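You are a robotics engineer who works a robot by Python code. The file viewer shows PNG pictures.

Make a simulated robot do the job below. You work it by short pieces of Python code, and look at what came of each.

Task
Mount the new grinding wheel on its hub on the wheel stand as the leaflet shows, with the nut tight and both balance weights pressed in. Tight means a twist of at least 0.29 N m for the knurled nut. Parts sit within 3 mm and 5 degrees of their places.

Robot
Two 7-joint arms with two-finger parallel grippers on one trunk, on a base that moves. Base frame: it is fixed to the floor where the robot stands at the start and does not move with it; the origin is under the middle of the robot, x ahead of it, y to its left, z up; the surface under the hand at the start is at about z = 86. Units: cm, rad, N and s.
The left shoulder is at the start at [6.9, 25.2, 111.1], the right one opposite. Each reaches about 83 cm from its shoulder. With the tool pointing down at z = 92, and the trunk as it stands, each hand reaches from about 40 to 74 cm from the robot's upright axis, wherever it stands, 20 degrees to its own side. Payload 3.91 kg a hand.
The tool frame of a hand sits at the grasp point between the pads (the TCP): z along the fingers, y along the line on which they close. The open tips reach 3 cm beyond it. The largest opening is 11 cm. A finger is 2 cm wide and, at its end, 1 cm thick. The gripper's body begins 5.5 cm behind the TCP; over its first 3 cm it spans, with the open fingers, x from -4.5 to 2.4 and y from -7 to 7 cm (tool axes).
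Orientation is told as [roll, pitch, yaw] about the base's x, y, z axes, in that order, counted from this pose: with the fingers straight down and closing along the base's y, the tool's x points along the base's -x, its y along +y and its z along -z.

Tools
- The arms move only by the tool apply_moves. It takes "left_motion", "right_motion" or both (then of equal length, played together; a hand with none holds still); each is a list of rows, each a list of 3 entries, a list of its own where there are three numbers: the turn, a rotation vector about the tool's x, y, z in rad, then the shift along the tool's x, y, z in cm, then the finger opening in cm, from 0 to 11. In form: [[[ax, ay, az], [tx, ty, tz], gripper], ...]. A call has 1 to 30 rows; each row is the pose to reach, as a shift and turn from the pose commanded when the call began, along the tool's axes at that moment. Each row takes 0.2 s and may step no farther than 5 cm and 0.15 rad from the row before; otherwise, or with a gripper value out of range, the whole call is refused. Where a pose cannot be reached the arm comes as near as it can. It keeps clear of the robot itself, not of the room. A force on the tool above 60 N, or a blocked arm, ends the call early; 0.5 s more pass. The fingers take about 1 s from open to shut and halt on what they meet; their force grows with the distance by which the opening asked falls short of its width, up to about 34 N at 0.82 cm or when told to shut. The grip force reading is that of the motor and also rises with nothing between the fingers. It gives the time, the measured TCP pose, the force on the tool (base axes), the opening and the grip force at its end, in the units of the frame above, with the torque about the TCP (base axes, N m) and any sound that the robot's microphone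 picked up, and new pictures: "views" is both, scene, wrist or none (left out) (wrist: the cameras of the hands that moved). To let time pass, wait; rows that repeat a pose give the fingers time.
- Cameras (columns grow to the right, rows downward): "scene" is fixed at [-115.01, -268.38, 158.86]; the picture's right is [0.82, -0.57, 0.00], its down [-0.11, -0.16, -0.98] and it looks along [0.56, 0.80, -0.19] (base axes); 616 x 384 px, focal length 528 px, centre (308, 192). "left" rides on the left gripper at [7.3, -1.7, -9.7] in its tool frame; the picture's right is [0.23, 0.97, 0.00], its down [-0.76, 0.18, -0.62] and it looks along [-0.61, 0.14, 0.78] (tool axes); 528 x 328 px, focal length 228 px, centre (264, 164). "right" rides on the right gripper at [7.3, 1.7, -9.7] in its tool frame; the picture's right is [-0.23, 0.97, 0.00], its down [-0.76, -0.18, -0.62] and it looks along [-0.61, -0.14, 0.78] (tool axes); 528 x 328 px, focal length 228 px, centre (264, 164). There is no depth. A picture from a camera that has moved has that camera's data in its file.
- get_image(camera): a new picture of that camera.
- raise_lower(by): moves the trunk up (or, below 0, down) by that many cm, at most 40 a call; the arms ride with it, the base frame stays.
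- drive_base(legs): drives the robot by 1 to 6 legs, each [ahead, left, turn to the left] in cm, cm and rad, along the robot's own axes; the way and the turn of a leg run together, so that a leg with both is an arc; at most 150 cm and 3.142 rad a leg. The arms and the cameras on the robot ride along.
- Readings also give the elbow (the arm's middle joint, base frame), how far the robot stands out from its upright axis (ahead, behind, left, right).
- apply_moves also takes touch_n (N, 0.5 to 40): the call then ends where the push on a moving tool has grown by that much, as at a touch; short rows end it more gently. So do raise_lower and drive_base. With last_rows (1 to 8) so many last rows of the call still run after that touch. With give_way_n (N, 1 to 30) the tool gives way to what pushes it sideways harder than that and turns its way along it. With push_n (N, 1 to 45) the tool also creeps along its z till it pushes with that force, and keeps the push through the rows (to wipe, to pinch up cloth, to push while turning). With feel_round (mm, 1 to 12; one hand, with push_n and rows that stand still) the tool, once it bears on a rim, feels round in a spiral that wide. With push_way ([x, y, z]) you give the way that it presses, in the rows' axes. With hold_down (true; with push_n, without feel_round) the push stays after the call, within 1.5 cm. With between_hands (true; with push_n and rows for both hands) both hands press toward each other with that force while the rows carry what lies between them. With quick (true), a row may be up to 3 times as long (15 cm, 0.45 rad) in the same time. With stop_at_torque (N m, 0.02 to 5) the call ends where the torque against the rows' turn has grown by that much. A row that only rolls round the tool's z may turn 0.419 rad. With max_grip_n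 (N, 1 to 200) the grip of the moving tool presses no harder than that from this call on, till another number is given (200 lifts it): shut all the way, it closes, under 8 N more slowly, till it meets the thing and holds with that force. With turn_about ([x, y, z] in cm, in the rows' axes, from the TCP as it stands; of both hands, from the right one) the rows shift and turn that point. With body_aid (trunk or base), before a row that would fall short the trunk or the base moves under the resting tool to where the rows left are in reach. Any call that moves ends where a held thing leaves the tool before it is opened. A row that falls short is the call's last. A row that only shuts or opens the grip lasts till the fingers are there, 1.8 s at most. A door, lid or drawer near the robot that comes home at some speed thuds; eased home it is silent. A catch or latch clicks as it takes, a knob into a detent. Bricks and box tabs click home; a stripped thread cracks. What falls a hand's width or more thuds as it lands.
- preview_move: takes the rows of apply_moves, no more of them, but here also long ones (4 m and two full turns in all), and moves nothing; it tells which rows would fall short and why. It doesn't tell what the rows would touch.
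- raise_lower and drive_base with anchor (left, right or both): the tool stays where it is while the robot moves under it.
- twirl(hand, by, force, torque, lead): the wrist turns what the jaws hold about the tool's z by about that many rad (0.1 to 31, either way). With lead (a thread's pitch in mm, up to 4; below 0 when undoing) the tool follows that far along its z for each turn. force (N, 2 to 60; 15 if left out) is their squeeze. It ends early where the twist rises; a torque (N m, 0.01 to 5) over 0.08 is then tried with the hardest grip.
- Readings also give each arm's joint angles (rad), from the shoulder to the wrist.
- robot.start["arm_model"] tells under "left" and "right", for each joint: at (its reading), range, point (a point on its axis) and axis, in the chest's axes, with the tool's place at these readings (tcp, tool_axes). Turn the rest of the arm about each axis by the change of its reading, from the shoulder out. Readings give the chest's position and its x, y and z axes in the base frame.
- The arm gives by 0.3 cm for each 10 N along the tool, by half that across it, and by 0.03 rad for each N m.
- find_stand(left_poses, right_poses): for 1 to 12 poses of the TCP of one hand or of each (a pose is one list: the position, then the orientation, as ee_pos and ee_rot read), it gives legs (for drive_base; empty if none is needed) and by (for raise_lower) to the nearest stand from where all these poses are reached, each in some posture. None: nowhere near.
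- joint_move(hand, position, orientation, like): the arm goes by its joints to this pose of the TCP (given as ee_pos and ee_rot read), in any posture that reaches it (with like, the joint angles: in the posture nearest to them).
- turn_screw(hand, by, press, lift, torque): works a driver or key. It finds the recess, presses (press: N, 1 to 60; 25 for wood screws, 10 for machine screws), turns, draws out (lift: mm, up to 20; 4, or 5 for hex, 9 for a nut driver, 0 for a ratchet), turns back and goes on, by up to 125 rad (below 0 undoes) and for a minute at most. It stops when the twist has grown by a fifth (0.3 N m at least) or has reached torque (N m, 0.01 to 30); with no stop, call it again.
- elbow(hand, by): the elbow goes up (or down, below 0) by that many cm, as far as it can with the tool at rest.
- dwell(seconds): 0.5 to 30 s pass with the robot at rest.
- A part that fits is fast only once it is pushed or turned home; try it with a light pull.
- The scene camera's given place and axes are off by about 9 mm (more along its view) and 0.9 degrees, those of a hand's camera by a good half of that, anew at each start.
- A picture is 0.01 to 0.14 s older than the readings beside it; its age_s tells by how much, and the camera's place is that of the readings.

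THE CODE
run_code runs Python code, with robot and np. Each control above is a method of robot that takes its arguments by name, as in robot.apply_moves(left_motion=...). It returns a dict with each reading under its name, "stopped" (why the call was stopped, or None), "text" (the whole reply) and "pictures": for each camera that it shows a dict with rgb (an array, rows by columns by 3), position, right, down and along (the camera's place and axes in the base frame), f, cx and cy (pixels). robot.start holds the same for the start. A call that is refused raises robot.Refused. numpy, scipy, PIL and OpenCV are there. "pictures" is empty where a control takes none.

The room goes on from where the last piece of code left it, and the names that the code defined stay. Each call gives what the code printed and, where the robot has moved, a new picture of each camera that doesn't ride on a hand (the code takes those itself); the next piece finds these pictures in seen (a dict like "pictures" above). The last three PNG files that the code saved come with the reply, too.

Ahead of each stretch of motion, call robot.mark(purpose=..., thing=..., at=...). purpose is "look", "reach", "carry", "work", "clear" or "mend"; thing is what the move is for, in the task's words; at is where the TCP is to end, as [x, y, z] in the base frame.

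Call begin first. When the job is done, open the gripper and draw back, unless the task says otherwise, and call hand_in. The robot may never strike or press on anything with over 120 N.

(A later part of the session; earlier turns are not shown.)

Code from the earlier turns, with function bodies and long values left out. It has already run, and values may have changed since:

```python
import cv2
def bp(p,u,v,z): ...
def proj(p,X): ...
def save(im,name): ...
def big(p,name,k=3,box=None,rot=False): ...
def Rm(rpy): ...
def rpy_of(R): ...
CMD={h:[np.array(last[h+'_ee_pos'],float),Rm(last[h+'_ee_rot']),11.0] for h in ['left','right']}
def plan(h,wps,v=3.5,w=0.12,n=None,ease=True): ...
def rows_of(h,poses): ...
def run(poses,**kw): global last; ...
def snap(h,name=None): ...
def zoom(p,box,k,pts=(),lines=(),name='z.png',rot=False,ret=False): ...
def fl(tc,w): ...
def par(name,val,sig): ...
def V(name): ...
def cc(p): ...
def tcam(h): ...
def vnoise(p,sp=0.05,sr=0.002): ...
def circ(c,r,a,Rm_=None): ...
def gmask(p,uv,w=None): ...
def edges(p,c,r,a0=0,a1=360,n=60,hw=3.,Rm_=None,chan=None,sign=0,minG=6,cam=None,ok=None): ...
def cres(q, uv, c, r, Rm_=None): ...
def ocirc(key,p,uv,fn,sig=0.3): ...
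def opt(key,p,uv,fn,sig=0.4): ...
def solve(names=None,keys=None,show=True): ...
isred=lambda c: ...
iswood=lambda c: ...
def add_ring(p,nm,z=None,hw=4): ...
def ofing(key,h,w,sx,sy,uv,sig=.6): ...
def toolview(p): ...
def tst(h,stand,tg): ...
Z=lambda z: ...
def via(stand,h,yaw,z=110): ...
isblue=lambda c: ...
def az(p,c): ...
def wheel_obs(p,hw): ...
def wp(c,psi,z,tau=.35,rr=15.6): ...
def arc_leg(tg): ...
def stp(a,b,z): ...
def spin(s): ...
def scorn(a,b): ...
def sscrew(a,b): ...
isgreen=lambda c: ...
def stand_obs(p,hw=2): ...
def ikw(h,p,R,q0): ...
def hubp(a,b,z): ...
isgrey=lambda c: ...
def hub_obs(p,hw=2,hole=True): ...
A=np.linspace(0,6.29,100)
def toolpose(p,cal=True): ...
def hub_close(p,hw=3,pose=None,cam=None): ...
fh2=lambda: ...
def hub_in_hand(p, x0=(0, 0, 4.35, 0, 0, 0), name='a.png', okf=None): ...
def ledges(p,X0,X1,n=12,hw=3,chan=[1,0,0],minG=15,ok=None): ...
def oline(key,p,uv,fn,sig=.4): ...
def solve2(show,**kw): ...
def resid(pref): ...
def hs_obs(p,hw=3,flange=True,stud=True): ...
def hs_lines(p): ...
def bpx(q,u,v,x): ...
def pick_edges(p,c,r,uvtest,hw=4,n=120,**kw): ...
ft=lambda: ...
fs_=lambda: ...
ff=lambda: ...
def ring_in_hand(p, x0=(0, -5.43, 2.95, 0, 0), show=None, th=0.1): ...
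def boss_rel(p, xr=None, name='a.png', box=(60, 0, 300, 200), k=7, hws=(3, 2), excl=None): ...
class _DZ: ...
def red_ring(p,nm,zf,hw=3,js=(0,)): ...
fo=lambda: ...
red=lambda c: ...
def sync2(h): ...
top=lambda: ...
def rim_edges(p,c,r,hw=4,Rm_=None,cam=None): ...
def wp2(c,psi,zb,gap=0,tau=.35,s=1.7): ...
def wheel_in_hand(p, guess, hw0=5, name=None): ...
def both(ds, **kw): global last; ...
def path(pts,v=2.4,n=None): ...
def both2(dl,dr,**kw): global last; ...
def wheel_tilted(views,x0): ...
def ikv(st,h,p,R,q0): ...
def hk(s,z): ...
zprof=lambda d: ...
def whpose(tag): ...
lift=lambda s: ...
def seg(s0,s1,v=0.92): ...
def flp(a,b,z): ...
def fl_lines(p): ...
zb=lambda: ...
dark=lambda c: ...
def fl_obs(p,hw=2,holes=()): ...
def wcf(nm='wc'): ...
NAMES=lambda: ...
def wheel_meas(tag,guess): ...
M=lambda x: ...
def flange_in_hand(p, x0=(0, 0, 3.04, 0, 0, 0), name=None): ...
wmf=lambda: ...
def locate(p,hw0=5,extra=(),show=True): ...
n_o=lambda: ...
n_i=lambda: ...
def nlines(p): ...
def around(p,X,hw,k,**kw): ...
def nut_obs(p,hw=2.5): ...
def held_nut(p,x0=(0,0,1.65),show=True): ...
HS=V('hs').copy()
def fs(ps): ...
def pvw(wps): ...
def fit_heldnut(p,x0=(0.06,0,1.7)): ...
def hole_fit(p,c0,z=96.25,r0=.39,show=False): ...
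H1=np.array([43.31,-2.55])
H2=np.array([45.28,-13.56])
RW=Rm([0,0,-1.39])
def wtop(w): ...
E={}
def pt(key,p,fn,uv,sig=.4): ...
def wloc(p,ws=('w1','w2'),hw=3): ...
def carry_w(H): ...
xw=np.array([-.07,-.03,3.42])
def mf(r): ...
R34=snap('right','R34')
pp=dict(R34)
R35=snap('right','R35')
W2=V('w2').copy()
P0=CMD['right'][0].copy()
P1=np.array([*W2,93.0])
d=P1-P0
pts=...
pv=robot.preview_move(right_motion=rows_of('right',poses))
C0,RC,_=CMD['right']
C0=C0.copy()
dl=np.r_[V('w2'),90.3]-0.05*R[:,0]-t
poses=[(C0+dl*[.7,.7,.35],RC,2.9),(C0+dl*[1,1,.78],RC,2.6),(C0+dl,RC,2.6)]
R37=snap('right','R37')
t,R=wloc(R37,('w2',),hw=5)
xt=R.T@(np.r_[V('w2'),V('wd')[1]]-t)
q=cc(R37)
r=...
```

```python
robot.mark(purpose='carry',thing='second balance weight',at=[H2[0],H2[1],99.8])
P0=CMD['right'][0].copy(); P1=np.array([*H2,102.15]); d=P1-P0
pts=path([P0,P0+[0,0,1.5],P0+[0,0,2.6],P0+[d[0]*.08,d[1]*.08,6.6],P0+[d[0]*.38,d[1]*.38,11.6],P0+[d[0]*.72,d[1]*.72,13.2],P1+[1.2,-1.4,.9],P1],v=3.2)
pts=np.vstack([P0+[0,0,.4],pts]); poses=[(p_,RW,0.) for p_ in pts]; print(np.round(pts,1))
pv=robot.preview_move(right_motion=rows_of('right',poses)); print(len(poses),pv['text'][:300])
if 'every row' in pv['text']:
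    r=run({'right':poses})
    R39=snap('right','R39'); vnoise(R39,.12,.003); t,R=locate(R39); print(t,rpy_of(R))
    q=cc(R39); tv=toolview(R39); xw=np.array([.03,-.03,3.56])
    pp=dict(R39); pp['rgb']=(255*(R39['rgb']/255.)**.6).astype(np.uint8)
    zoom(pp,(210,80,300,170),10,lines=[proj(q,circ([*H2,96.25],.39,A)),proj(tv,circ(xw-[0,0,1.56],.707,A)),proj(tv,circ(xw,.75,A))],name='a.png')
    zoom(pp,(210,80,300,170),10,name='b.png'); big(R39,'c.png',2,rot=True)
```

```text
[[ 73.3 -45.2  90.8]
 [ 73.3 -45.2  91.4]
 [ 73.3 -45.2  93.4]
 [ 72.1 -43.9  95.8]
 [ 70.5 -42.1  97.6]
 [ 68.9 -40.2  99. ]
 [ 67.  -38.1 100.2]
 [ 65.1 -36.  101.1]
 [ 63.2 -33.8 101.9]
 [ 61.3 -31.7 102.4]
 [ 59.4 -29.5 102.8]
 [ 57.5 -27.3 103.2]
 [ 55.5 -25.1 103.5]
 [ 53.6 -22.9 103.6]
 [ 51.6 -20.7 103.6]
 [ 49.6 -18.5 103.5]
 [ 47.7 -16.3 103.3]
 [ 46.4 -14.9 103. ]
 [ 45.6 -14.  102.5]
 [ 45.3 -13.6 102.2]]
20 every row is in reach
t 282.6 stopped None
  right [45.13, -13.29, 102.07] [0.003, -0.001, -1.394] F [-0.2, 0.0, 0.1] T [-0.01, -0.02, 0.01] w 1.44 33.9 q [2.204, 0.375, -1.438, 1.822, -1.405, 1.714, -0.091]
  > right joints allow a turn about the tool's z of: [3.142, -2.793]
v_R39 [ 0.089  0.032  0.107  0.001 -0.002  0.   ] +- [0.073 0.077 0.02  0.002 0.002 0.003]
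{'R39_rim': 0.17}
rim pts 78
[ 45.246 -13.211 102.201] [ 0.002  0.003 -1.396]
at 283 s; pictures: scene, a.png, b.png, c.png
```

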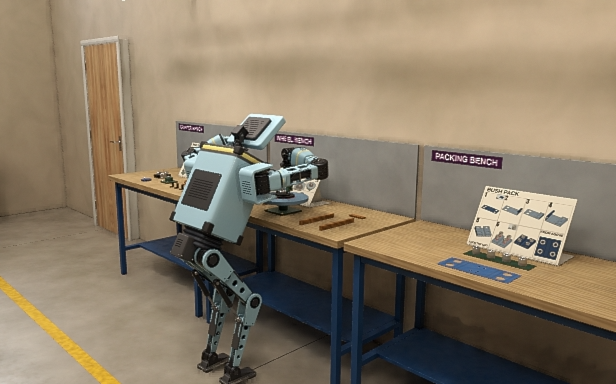

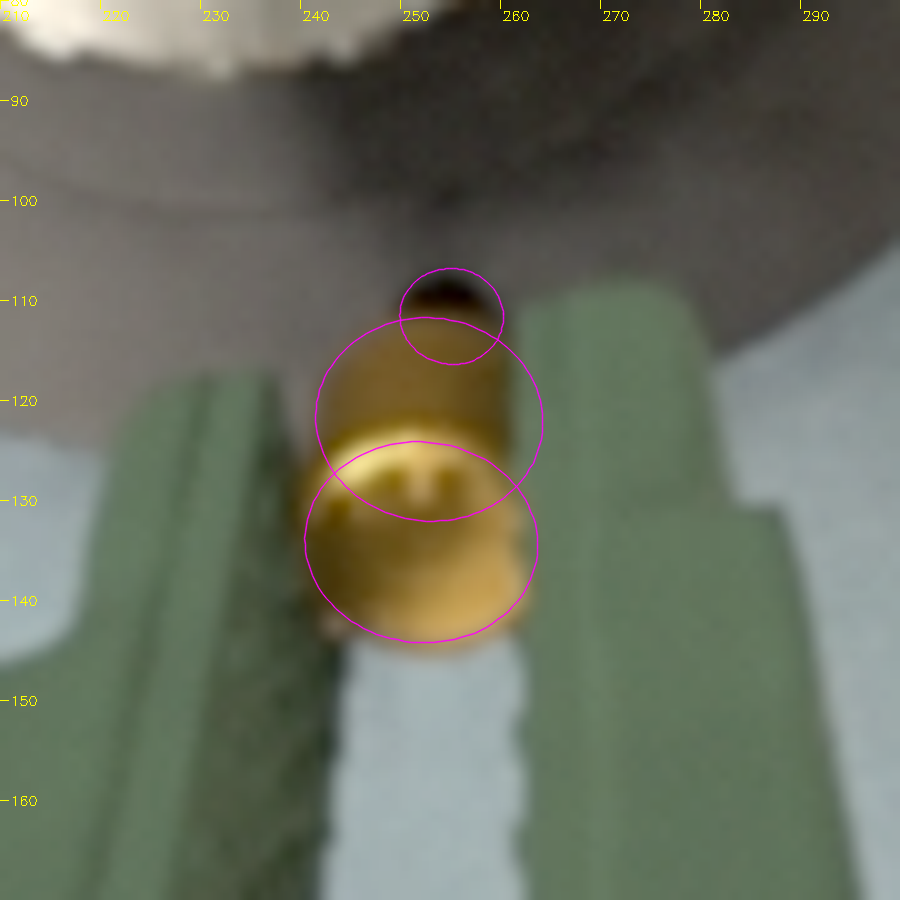

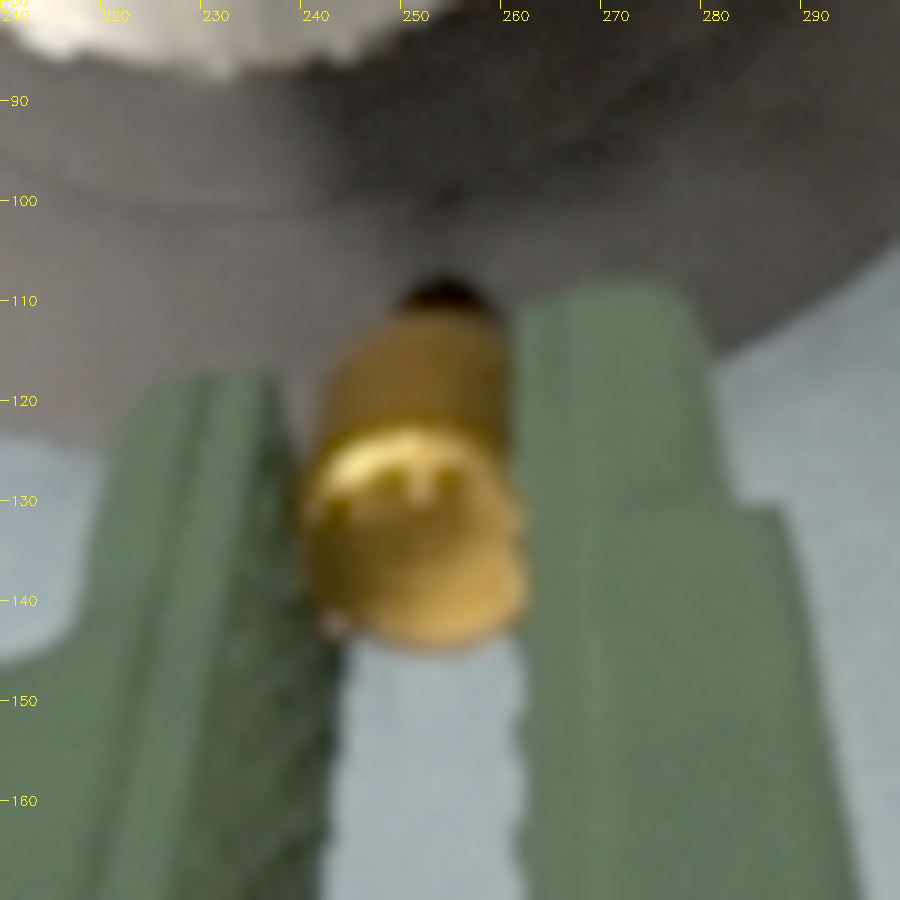

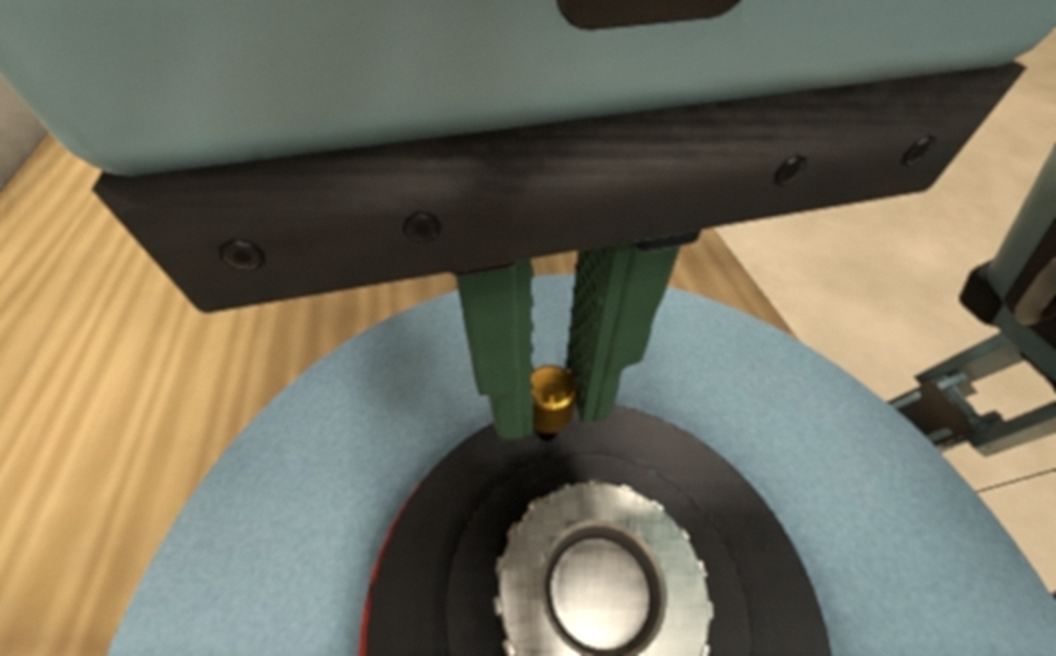

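```python
hole=bp(q,254.5,112.0,96.25); print('hole',hole,'in tool',R.T@(hole-t))
dxy=hole-(t+R@xw); dxy[2]=0; print(dxy)
C0,RC,_=CMD['right']; C0=C0.copy()
poses=[(C0+dxy*min(1,dz/.6)+[0,0,-dz],RC,0.) for dz in (.3,.6,1.0,1.35,1.65,1.9,2.1,2.3,2.5,2.7,2.85)]
r=run({'right':poses},touch_n=5)
R40=snap('right','R40'); vnoise(R40,.12,.003); t,R=locate(R40); print(t,rpy_of(R),'shoulder at',t+R@xw)
pp=dict(R40); pp['rgb']=(255*(R40['rgb']/255.)**.6).astype(np.uint8)
zoom(pp,(210,80,300,170),10,name='b.png')
```

```text
hole [ 45.229 -13.585  96.25 ] in tool [-0.383 -0.092  5.95 ]
[ 0.013 -0.41   0.   ]
t 285.3 stopped stopped in row 11 (right hand): the force on the tool changed by as much as was asked; the commanded pose now lies on the row's line, as far along as the tool got
  right [45.25, -13.65, 99.72] [0.003, 0.005, -1.394] F [-0.7, 5.3, -2.5] T [0.02, 0.08, 0.0] w 1.44 33.8 q [2.161, 0.4, -1.461, 1.857, -1.45, 1.679, -0.089]
  > right joints allow a turn about the tool's z of: [3.142, -2.793]
  > heard: snap
  > stopped in row 11 (right hand): the force on the tool changed by as much as was asked; the commanded pose now lies on the row's line, as far along as the tool got
v_R40 [ 0.04   0.032 -0.007  0.001 -0.001 -0.   ] +- [0.072 0.075 0.02  0.002 0.002 0.003]
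{'R40_rim': 0.21}
rim pts 60
[ 45.238 -13.668  99.686] [ 0.001  0.008 -1.396] shoulder at [ 45.203 -13.616  96.126]
at 285 s; pictures: scene, b.png
```

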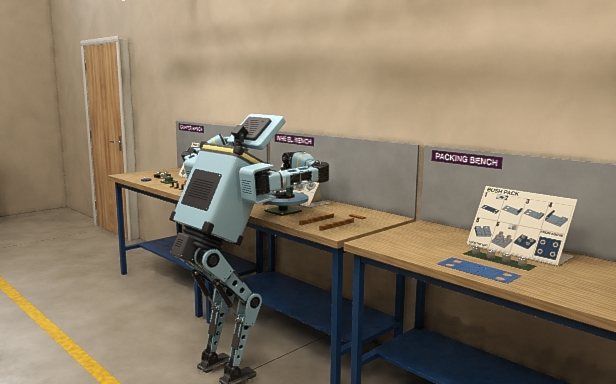

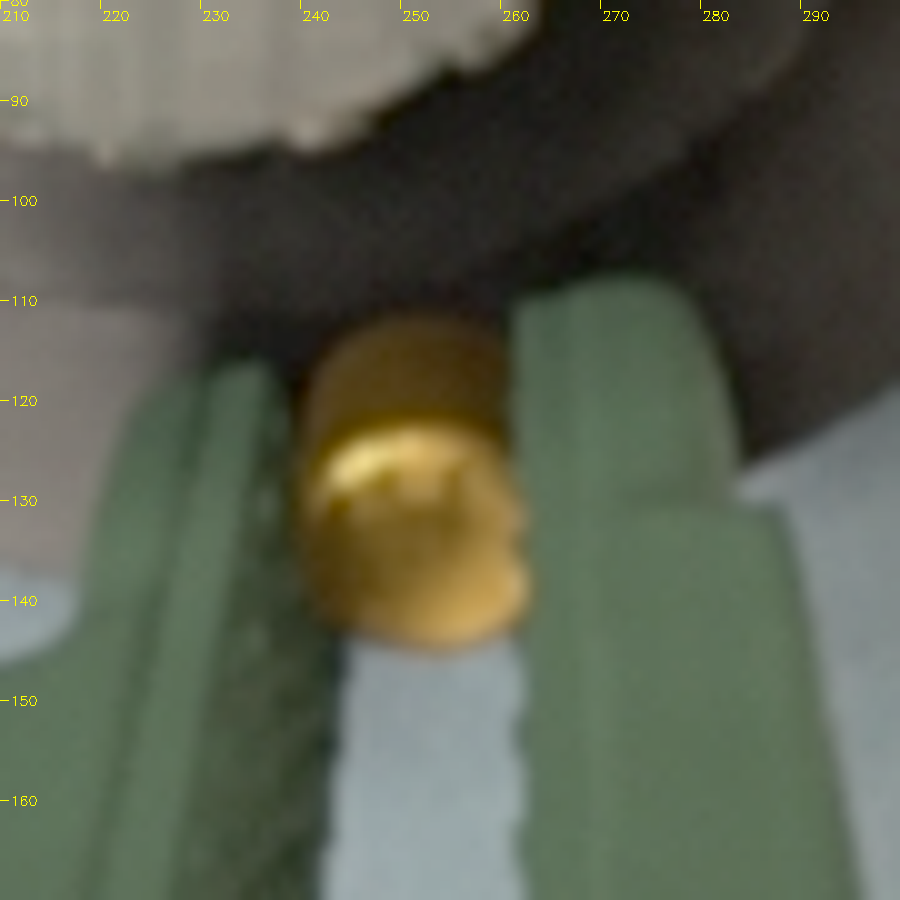

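```python
robot.mark(purpose='work',thing='second balance weight',at=[H2[0],H2[1],99.7])
C0,RC,_=CMD['right']; C0=C0+[0,.07,0]
r=run({'right':[(C0+[0,0,-dz],RC,0.) for dz in (.2,.42,.55,.55)]})
r=run({'right':[(C0+[0,0,-dz],RC,0.) for dz in (.2,-.02,-.07,-.07)]})
R41=snap('right','R41'); vnoise(R41,.12,.003); t,R=locate(R41); print(t,rpy_of(R),'shoulder at',t+R@xw)
pp=dict(R41); pp['rgb']=(255*(R41['rgb']/255.)**.6).astype(np.uint8)
zoom(pp,(210,80,300,170),10,name='b.png')
```

```text
t 286.2 stopped None
  right [45.24, -13.65, 99.72] [0.007, 0.006, -1.396] F [1.3, -0.9, 11.5] T [-0.06, 0.08, 0.01] w 1.44 34.1 q [2.161, 0.396, -1.461, 1.855, -1.454, 1.681, -0.087]
  > right joints allow a turn about the tool's z of: [3.142, -2.793]
t 287.1 stopped None
  right [45.25, -13.65, 99.72] [0.005, 0.004, -1.396] F [-0.8, 1.1, -1.2] T [0.0, 0.01, 0.0] w 1.44 33.7 q [2.161, 0.396, -1.461, 1.857, -1.452, 1.682, -0.086]
  > right joints allow a turn about the tool's z of: [3.142, -2.793]
v_R41 [ 0.047  0.039 -0.006  0.002 -0.001 -0.   ] +- [0.072 0.076 0.021 0.002 0.002 0.003]
{'R41_rim': 0.22}
rim pts 63
[ 45.246 -13.662  99.684] [ 0.003  0.006 -1.396] shoulder at [ 45.217 -13.614  96.124]
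at 287 s; pictures: scene, b.png
```

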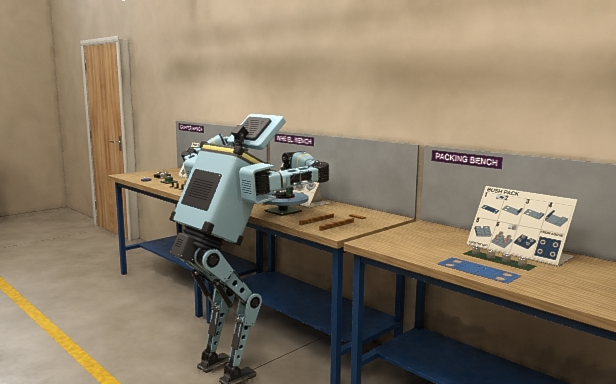

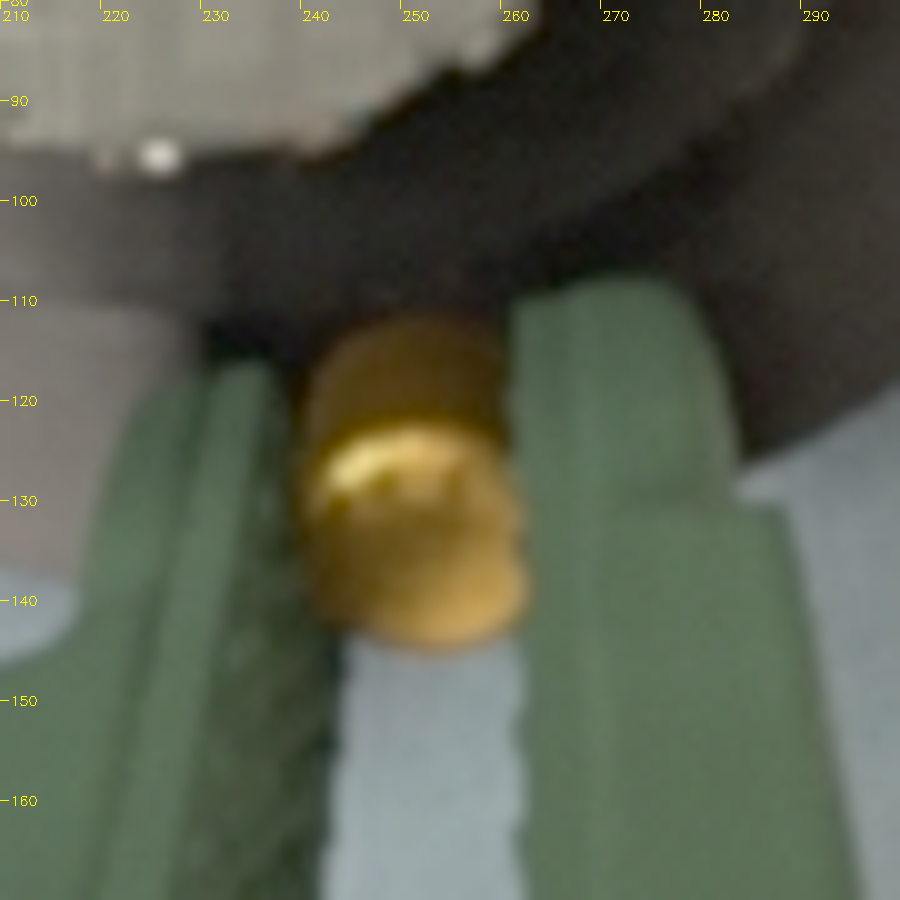

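```python
C0,RC,_=CMD['right']; C0=C0.copy()
P1=np.array([41.,-14.,114.])
robot.mark(purpose='clear',thing='second balance weight',at=list(P1))
pts=path([C0,C0+[0,0,2.5],C0+[-.2,0,5],C0+[-1.8,-.1,10],P1],v=1.6)
u=np.clip((pts[:,2]-102.3)/(P1[2]-102.3),0,1)
yaw=-1.39+(0.5+1.39)*u
poses=[(p_,Rm([0,0,y_]),float(3.2+7.8*min(1,u_*1.5))) for p_,y_,u_ in zip(pts,yaw,u)]
print(np.abs(np.diff(yaw)).max())
wp=[(C0+[0,0,2.6],RC,3.2),(C0+[-.8,0,7],Rm([0,0,-.8]),8.),(P1,Rm([0,0,.5]),11.)]
poses=plan('right',wp,v=2.5,w=.125)
pv=robot.preview_move(right_motion=rows_of('right',poses)); print(len(poses),pv['text'][:300])
if 'every row' in pv['text']:
    r=run({'right':[(C0+[0,0,-.05],RC,3.2)]})
    if r['right_grip_width']>2.8:
        r=run({'right':poses})
        R42=snap('right','R42'); big(R42,'a.png',3,rot=True)
```

```text
0.23522221910146768
18 every row is in reach
t 287.7 stopped None
  right [45.1, -13.76, 99.8] [0.005, 0.004, -1.396] F [0.3, -1.0, -0.7] T [0.01, 0.03, 0.0] w 3.28 0.1 q [2.162, 0.396, -1.459, 1.855, -1.45, 1.682, -0.087]
  > right joints allow a turn about the tool's z of: [3.142, -2.793]
t 291.7 stopped None
  right [41.1, -14.1, 114.01] [-0.003, 0.001, 0.498] F [-0.3, -0.6, -0.1] T [0.01, 0.0, 0.0] w 11.0 0.0 q [2.501, 0.363, -1.415, 1.787, -1.101, 1.773, -1.948]
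  > right joints allow a turn about the tool's z of: [5.236, -1.047]
at 292 s; pictures: scene, a.png
```

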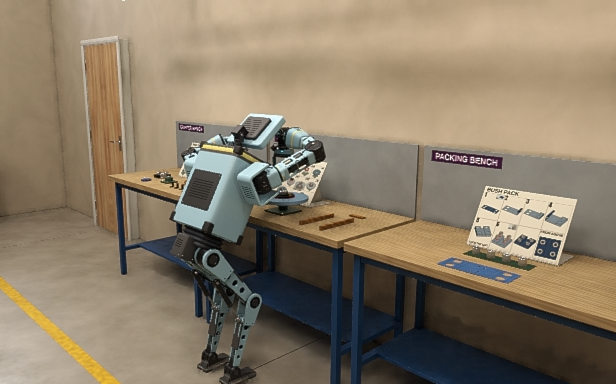

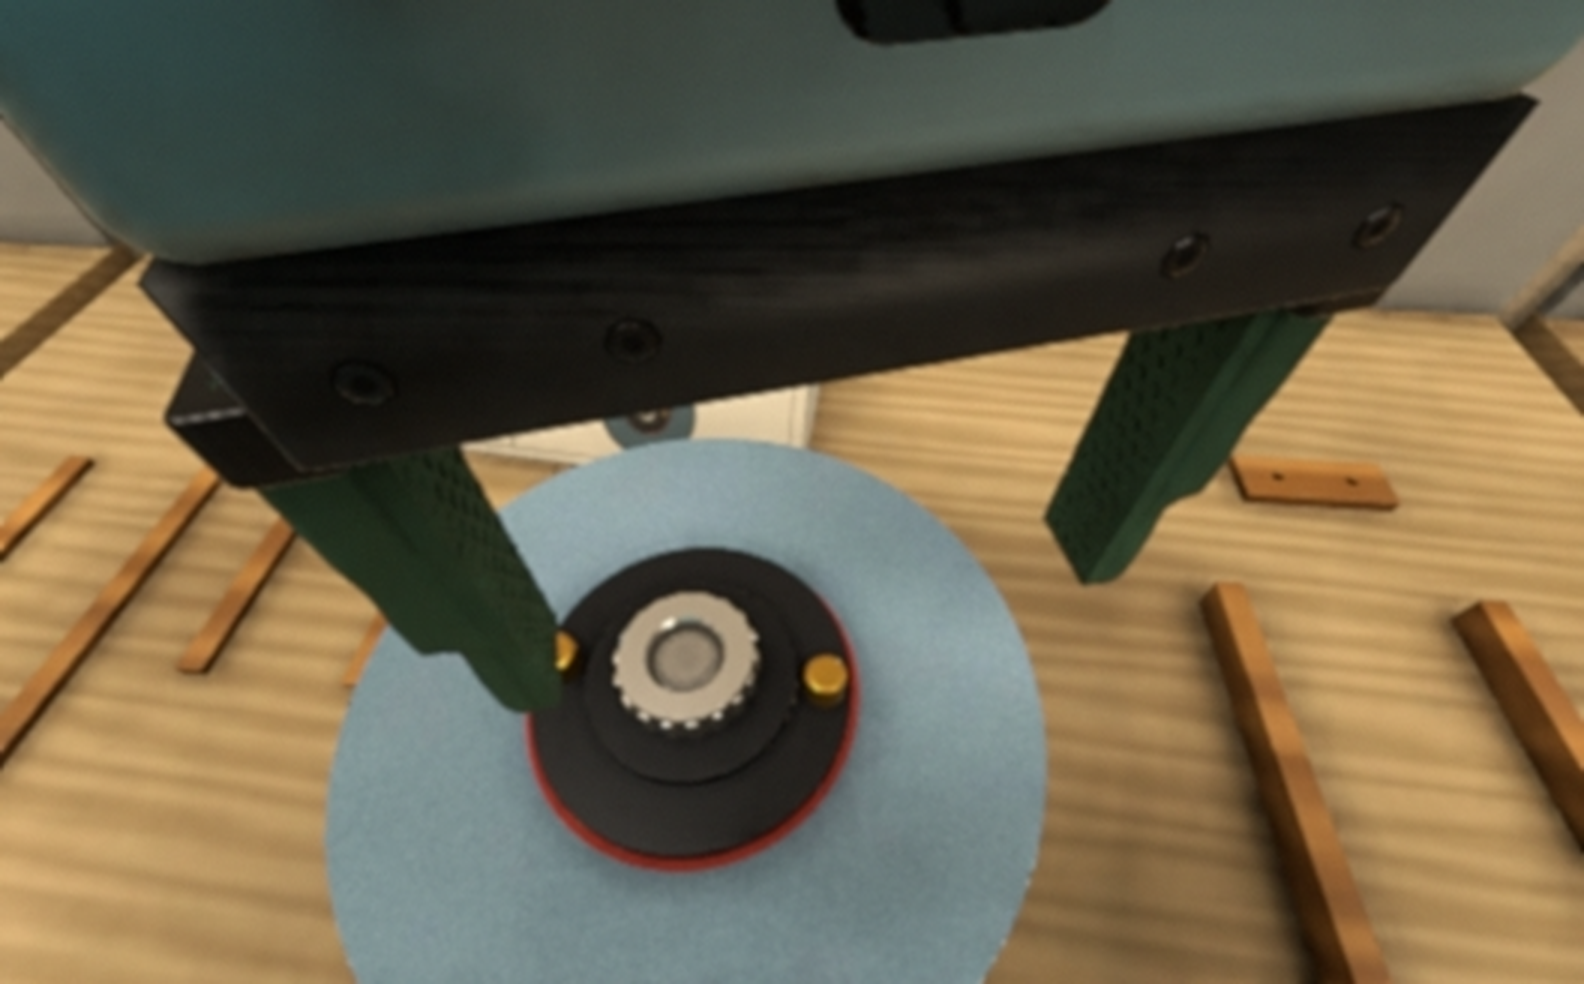

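```python
vnoise(R42,.12,.003); t,R=locate(R42); q=cc(R42)
L=[proj(q,circ([*HS,98.62],2.7,A)),proj(q,circ([*HS,96.25],6.74,A)),proj(q,circ([*HS,96.78],4.37,A))]
for H in (H1,H2): L+=[proj(q,circ([*H,97.75],.72,A)),proj(q,circ([*H,96.25],.78,A))]
zoom(R42,(225,25,365,160),7,lines=L,name='a.png')
s0=robot.start['pictures']['scene']['rgb']; s1=robot.get_image(camera='scene')['pictures']['scene']['rgb']
im=np.vstack([s0[105:300,90:600],s1[105:300,90:600]])
save(cv2.resize(im,None,fx=2.6,fy=2.6,interpolation=cv2.INTER_CUBIC),'b.png')
big(snap('left','L40'),'c.png',2,rot=True)
```

```text
v_R42 [ 0.047  0.05  -0.042  0.    -0.001  0.   ] +- [0.078 0.073 0.039 0.002 0.002 0.003]
{'R42_rim': 0.17}
rim pts 121
at 292 s; pictures: a.png, b.png, c.png
```

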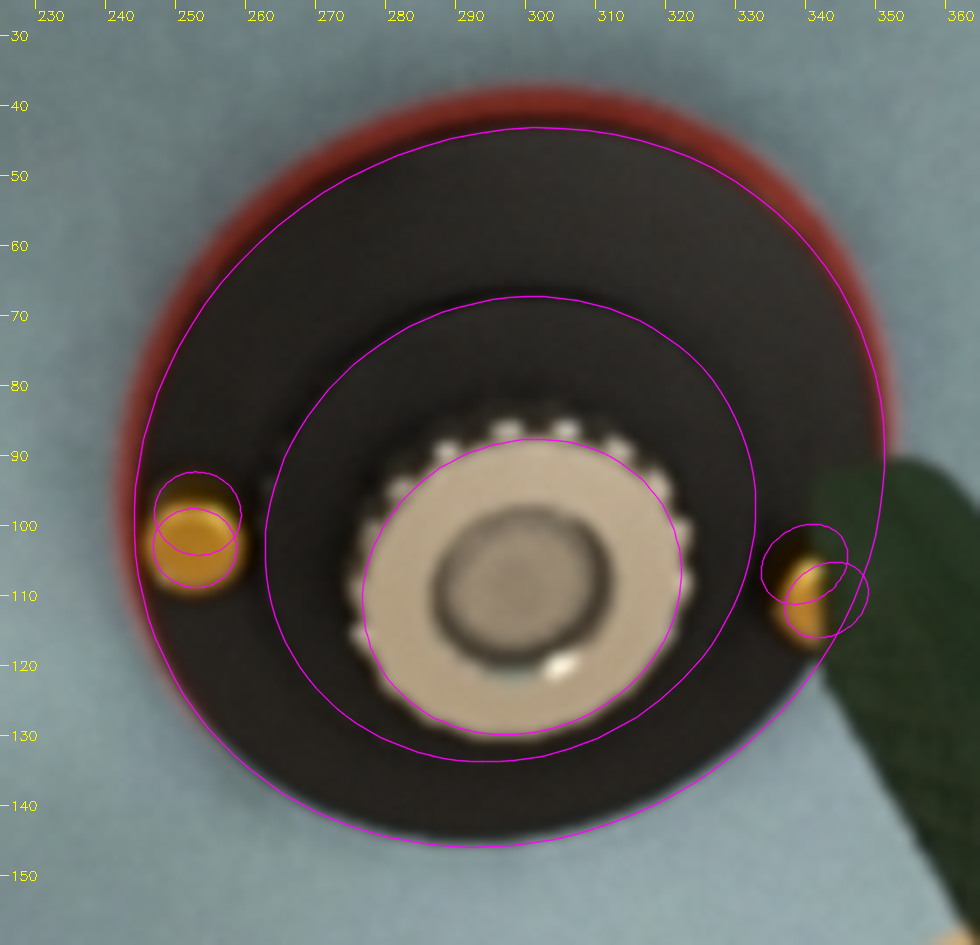

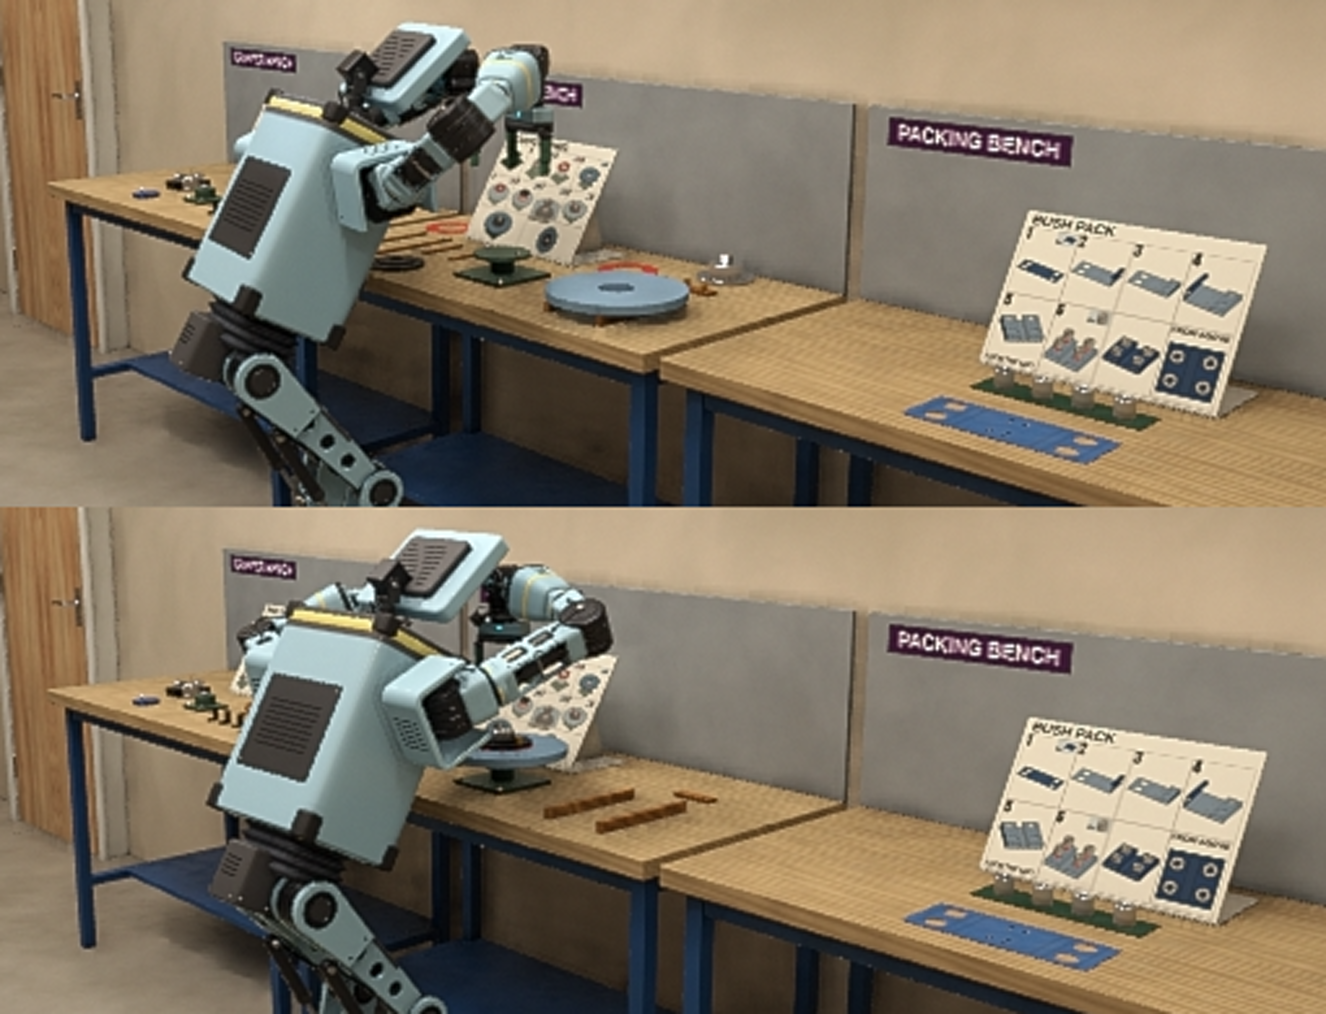

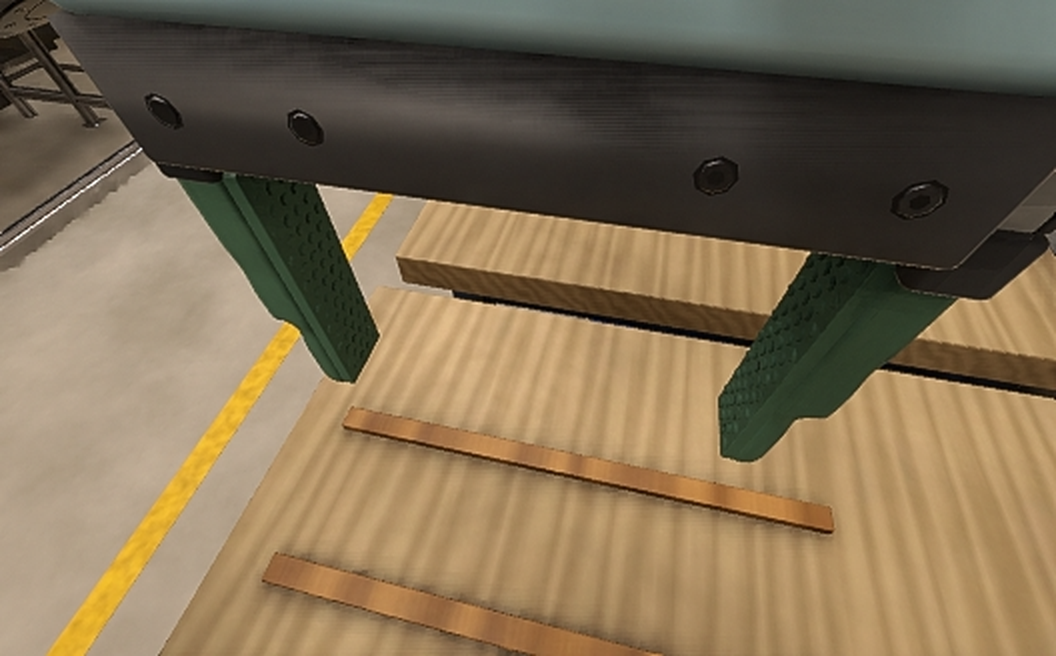

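Request:
hand_in()

```text
Handed in.
```

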